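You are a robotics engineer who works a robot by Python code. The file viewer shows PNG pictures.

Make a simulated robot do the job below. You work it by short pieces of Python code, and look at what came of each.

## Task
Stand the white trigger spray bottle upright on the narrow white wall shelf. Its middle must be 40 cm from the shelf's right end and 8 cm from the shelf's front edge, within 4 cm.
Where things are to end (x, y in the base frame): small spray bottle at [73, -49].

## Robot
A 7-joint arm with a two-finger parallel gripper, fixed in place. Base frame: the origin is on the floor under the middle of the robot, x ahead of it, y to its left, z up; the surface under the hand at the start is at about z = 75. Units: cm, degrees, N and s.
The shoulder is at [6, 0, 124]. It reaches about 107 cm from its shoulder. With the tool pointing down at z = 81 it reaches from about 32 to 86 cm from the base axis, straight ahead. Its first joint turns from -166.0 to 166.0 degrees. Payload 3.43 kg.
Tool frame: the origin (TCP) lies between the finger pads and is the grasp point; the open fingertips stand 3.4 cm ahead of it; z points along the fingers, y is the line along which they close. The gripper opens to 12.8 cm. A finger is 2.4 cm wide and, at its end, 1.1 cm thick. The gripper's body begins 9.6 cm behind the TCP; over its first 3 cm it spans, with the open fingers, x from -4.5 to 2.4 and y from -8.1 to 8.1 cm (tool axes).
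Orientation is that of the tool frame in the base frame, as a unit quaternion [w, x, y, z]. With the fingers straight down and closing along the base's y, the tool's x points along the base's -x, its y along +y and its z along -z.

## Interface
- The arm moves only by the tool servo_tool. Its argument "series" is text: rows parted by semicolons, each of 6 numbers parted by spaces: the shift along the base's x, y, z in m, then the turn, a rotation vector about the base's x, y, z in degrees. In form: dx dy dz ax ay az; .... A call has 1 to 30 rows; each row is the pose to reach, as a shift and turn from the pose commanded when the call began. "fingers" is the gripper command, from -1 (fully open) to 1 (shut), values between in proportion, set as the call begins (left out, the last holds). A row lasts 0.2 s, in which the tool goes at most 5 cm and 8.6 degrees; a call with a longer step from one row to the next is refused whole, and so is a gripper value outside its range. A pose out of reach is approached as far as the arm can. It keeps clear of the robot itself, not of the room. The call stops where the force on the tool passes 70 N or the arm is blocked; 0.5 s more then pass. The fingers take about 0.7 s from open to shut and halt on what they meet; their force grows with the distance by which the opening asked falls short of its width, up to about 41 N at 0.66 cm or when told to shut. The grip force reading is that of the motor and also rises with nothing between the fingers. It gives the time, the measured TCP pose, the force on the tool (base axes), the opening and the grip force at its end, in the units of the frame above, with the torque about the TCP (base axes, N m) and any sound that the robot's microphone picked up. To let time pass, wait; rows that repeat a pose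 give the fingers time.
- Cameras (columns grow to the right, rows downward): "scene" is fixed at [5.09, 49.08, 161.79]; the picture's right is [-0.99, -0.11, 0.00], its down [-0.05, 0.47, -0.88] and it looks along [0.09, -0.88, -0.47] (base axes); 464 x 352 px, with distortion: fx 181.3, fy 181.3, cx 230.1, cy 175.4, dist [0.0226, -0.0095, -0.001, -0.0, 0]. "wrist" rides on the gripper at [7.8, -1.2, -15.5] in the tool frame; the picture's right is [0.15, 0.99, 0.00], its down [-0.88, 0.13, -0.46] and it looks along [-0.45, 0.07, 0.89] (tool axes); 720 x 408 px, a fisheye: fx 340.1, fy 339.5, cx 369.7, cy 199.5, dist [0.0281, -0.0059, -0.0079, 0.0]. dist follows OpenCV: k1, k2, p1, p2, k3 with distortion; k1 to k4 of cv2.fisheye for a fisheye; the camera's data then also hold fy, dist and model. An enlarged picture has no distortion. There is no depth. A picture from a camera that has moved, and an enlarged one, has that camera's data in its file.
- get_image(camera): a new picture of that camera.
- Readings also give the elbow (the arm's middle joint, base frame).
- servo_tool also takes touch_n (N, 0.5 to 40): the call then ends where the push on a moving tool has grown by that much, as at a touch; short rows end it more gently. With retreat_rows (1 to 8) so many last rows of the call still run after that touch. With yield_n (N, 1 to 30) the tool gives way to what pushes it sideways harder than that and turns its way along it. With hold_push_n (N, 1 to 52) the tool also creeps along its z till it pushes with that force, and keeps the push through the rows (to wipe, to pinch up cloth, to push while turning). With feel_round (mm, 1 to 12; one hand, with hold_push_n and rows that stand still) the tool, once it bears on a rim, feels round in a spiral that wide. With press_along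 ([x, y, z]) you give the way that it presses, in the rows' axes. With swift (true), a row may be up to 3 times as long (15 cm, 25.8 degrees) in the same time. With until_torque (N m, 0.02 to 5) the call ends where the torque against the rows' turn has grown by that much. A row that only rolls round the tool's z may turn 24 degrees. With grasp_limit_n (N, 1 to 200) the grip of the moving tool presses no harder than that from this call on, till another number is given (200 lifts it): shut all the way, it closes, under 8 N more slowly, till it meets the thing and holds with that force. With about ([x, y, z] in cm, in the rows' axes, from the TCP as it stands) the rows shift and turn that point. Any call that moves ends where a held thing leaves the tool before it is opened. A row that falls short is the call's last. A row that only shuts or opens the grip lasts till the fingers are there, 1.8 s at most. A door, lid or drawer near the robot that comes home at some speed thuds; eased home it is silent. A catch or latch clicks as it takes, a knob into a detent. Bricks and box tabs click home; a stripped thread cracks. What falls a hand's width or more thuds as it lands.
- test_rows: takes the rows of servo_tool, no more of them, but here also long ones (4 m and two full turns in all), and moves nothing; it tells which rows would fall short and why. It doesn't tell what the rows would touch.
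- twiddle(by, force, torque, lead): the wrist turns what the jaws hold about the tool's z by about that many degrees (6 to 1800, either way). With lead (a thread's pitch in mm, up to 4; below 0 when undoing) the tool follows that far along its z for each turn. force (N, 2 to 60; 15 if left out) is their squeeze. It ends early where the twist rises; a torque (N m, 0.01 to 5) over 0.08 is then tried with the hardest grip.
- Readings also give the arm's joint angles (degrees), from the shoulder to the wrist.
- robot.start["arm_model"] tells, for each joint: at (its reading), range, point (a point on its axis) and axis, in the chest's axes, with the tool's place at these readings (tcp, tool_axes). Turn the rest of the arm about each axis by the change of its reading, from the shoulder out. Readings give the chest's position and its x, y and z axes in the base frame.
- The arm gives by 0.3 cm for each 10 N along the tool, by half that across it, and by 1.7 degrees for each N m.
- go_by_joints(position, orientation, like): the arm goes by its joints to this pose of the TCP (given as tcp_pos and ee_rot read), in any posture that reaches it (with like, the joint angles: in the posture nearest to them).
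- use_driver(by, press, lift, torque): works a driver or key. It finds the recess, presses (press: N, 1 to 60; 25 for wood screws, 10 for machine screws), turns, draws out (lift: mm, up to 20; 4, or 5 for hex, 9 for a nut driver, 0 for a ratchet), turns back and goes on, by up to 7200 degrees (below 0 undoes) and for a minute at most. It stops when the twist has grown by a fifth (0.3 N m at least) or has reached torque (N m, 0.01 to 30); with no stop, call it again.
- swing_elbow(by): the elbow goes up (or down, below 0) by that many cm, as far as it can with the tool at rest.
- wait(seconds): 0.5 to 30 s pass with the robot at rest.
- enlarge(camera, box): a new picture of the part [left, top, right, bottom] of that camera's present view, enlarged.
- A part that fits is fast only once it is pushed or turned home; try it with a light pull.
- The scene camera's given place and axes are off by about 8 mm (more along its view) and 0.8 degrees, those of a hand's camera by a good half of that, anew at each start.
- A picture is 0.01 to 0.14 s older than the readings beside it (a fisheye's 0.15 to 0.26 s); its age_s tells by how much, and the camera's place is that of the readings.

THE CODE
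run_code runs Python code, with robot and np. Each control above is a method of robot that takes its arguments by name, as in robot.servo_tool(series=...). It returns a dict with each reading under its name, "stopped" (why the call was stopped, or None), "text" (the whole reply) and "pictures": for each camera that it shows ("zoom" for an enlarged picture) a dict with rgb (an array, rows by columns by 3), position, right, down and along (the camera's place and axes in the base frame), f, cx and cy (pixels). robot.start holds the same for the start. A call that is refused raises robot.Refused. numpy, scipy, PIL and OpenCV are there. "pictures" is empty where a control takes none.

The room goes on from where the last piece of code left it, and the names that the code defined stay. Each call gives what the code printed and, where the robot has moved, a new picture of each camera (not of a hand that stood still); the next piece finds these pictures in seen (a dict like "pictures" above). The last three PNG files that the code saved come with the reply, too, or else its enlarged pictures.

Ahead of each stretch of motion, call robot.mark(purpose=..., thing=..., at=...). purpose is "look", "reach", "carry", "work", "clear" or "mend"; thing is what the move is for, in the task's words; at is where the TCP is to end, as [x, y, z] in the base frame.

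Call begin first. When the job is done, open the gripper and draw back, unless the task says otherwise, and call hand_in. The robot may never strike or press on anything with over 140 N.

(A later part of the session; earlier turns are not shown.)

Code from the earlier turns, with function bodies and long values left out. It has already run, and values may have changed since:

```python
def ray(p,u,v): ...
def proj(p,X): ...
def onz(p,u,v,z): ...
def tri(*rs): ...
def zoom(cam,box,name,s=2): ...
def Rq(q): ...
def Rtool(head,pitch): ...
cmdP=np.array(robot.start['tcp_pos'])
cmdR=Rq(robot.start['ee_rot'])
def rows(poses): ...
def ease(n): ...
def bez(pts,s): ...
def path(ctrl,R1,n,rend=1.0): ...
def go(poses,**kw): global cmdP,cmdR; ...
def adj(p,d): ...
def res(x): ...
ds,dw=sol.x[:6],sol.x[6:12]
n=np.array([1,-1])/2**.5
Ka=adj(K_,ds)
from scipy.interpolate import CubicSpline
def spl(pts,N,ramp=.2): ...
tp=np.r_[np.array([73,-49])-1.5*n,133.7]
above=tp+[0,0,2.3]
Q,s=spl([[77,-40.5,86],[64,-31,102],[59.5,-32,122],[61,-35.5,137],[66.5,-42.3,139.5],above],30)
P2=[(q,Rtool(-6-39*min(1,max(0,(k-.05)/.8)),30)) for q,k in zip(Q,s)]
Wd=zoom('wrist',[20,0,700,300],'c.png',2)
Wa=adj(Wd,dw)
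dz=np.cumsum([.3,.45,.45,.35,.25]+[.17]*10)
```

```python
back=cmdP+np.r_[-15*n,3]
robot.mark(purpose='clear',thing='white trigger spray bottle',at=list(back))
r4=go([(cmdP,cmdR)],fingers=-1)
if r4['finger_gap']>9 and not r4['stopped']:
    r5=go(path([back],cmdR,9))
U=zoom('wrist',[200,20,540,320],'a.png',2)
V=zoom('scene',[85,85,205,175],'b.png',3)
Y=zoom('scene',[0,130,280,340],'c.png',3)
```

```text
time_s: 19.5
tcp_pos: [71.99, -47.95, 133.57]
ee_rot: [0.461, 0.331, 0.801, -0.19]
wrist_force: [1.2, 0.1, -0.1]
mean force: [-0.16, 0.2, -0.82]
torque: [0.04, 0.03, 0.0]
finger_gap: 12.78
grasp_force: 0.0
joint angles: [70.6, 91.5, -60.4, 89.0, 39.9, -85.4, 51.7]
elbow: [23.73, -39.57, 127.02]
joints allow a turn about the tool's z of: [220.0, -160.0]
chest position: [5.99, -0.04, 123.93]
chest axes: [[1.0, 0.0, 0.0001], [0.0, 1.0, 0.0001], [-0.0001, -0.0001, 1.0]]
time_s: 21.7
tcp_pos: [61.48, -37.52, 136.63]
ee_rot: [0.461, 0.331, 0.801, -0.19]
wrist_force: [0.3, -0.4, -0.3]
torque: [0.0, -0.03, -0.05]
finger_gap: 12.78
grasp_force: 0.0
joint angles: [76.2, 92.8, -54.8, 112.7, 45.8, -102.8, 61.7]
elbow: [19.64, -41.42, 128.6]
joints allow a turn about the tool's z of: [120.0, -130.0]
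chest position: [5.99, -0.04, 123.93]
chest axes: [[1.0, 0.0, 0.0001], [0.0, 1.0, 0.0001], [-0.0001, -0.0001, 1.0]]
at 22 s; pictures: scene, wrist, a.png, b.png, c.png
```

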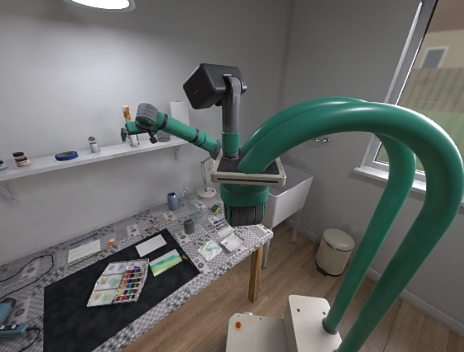

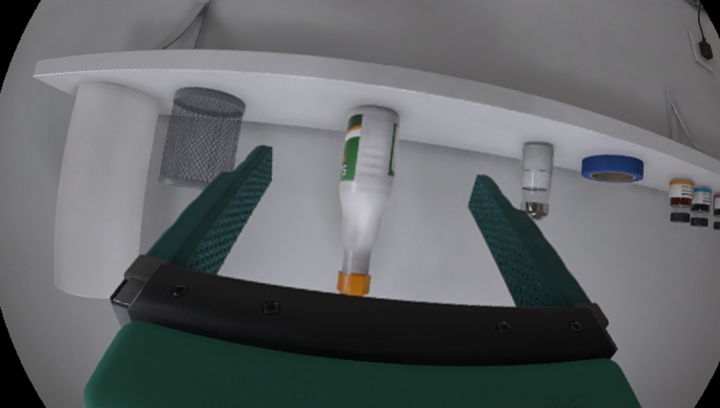

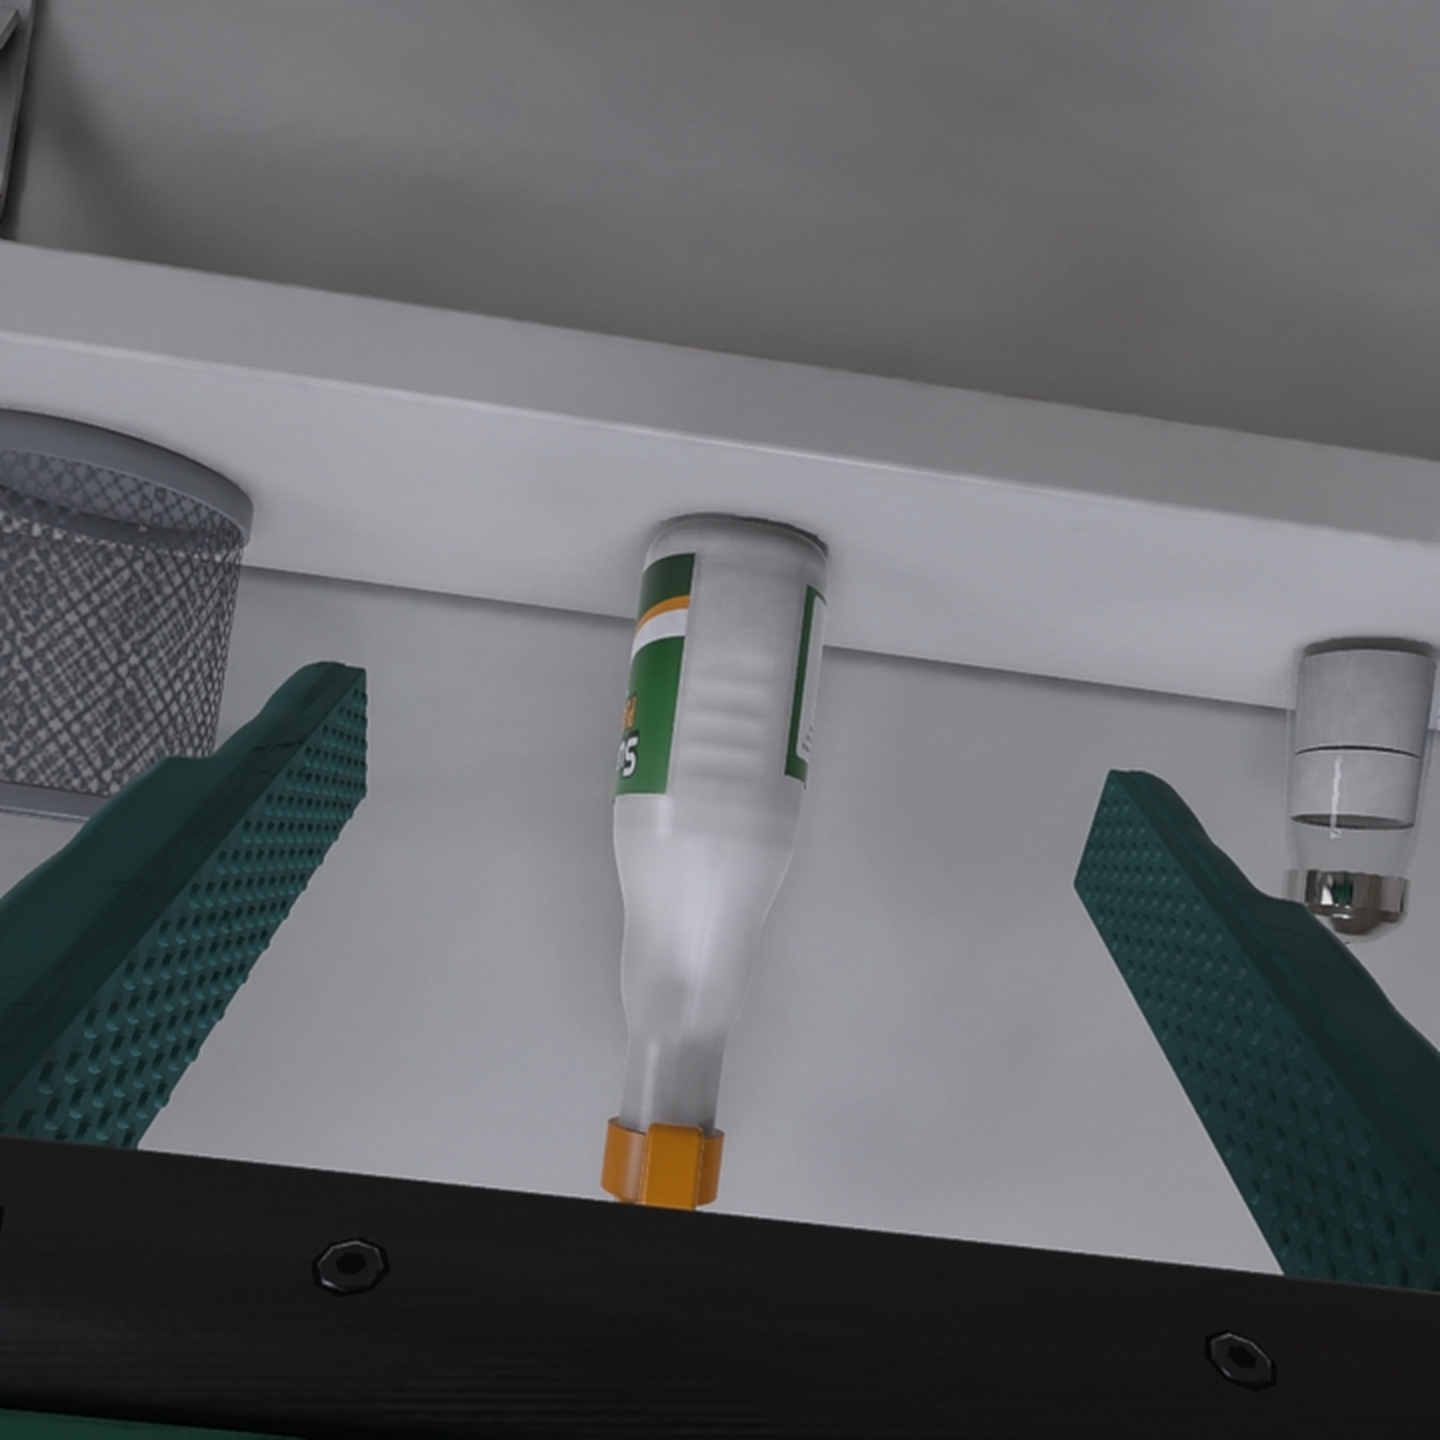

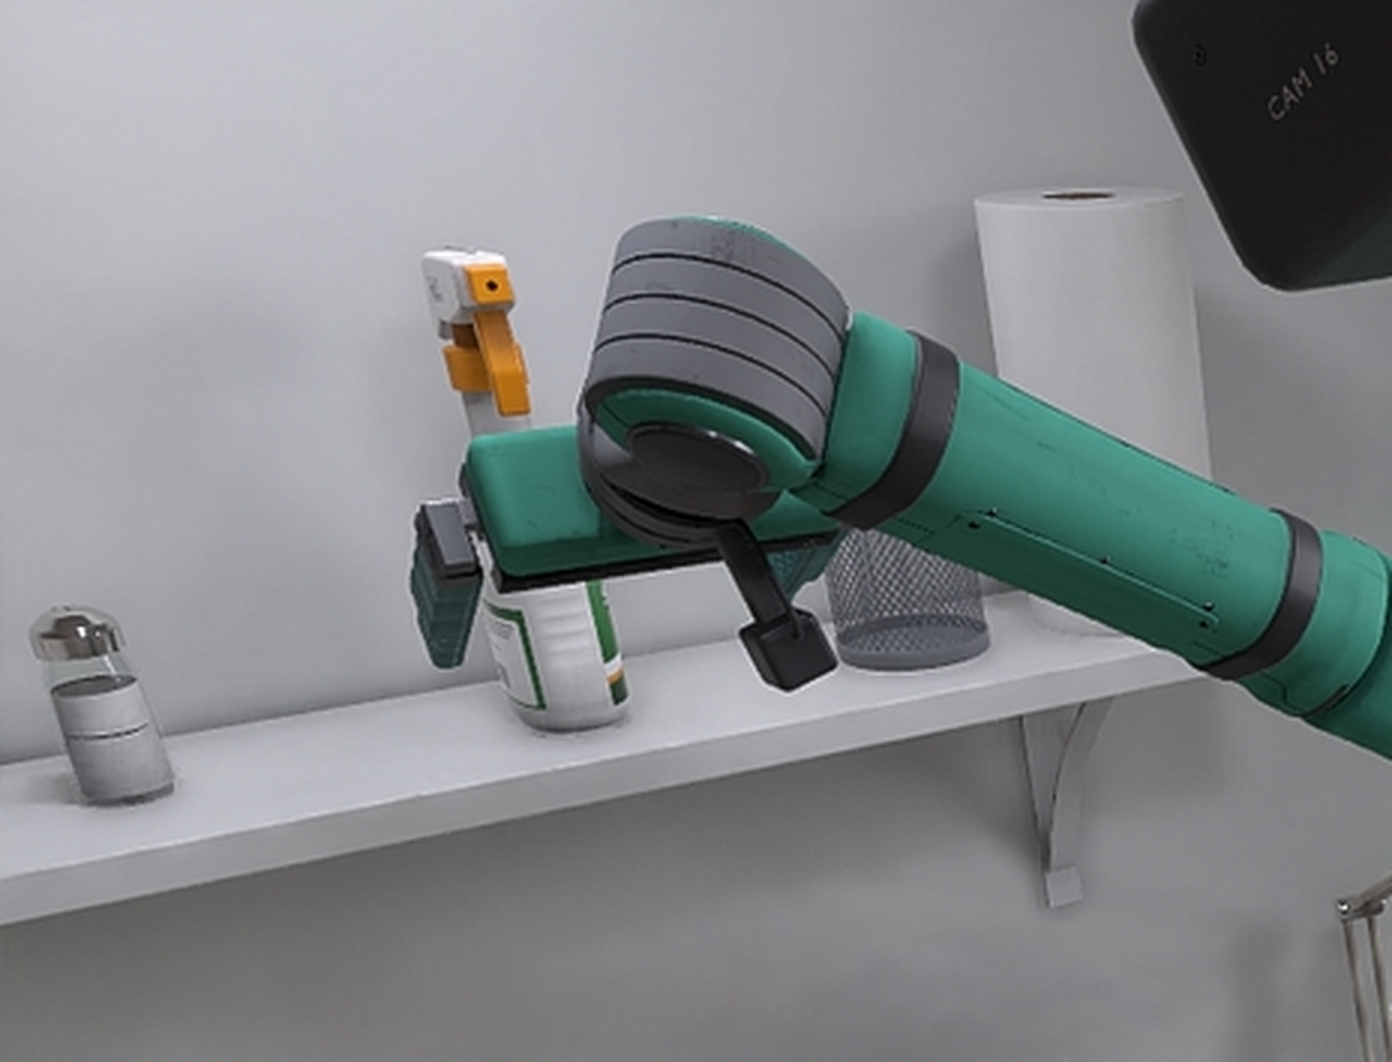

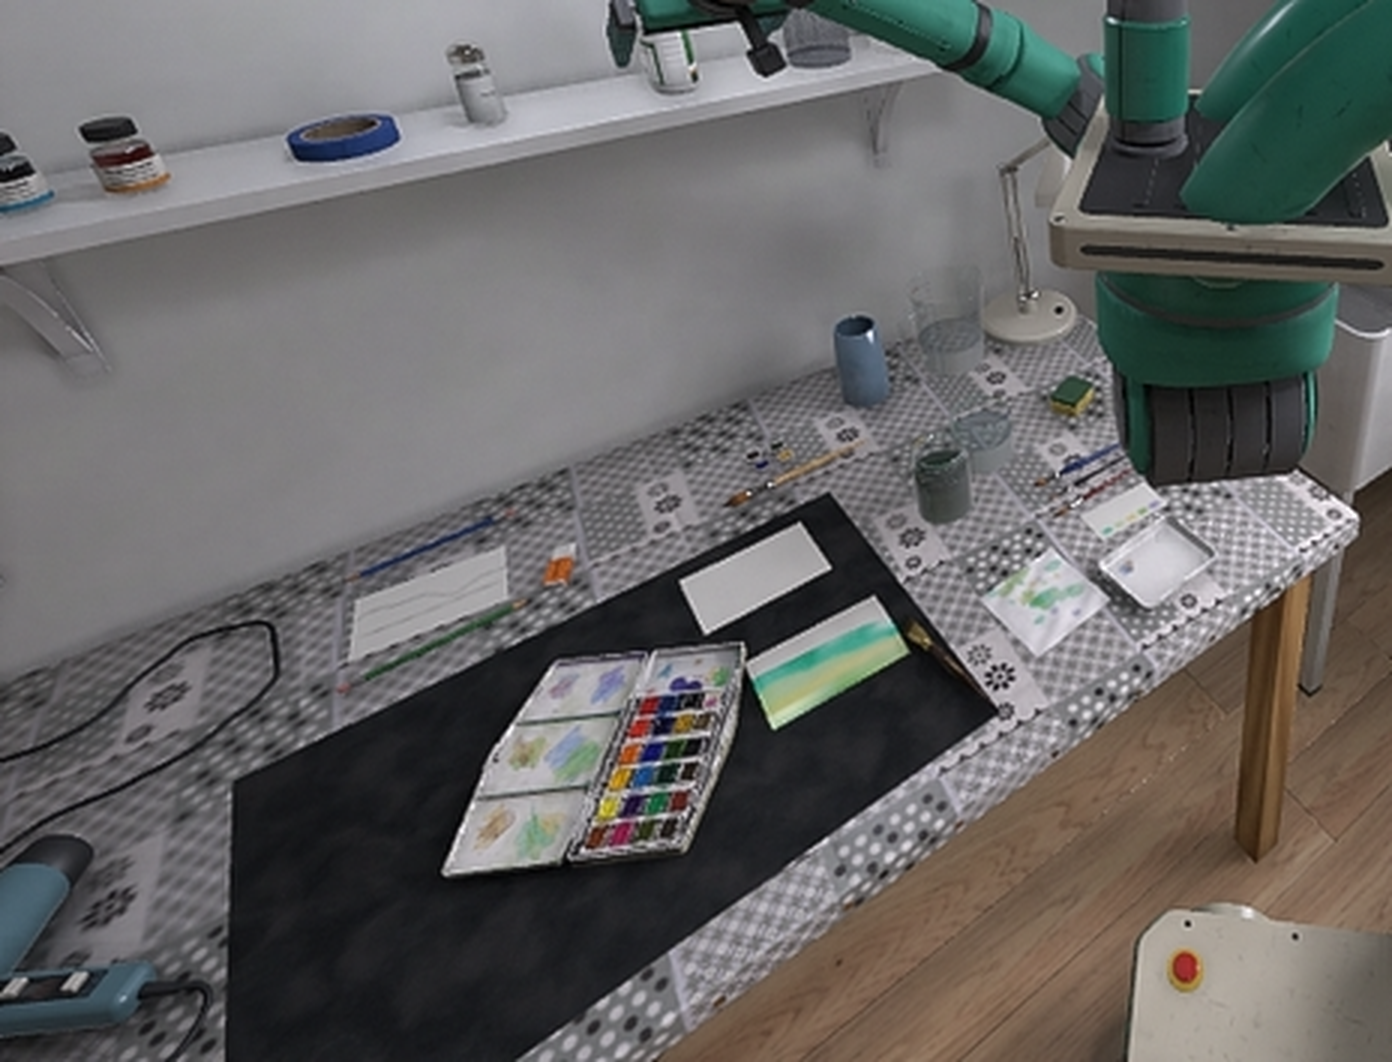

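```python
Wf=adj(seen['wrist'],dw); Ua=adj(U,dw); t=np.array([1,1])/2**.5
corner=tri(ray(Wf,33,76),ray(Ka,1249,632))[0]
front=onz(Ua,740,444,126.9); foot=onz(Ua,742,517,126.9)
mid=np.array(r4['tcp_pos'][:2])+1.5*n
print('corner',corner,'foot',foot,'mid',mid,'mid by picture',foot[:2]+4.1*n)
print('from right end',(mid-corner[:2])@t,'from front',(mid-front[:2])@n)
```

```text
corner [ 39.18 -70.53 127.38] foot [ 70.76 -46.85 126.9 ] mid [ 73.05 -49.01] mid by picture [ 73.66 -49.75]
from right end 39.16211424189747 from front 7.879051553306535
at 22 s; pictures: none, as the robot has not moved
```

Request:
hand_in()

```text
Handed in.
```

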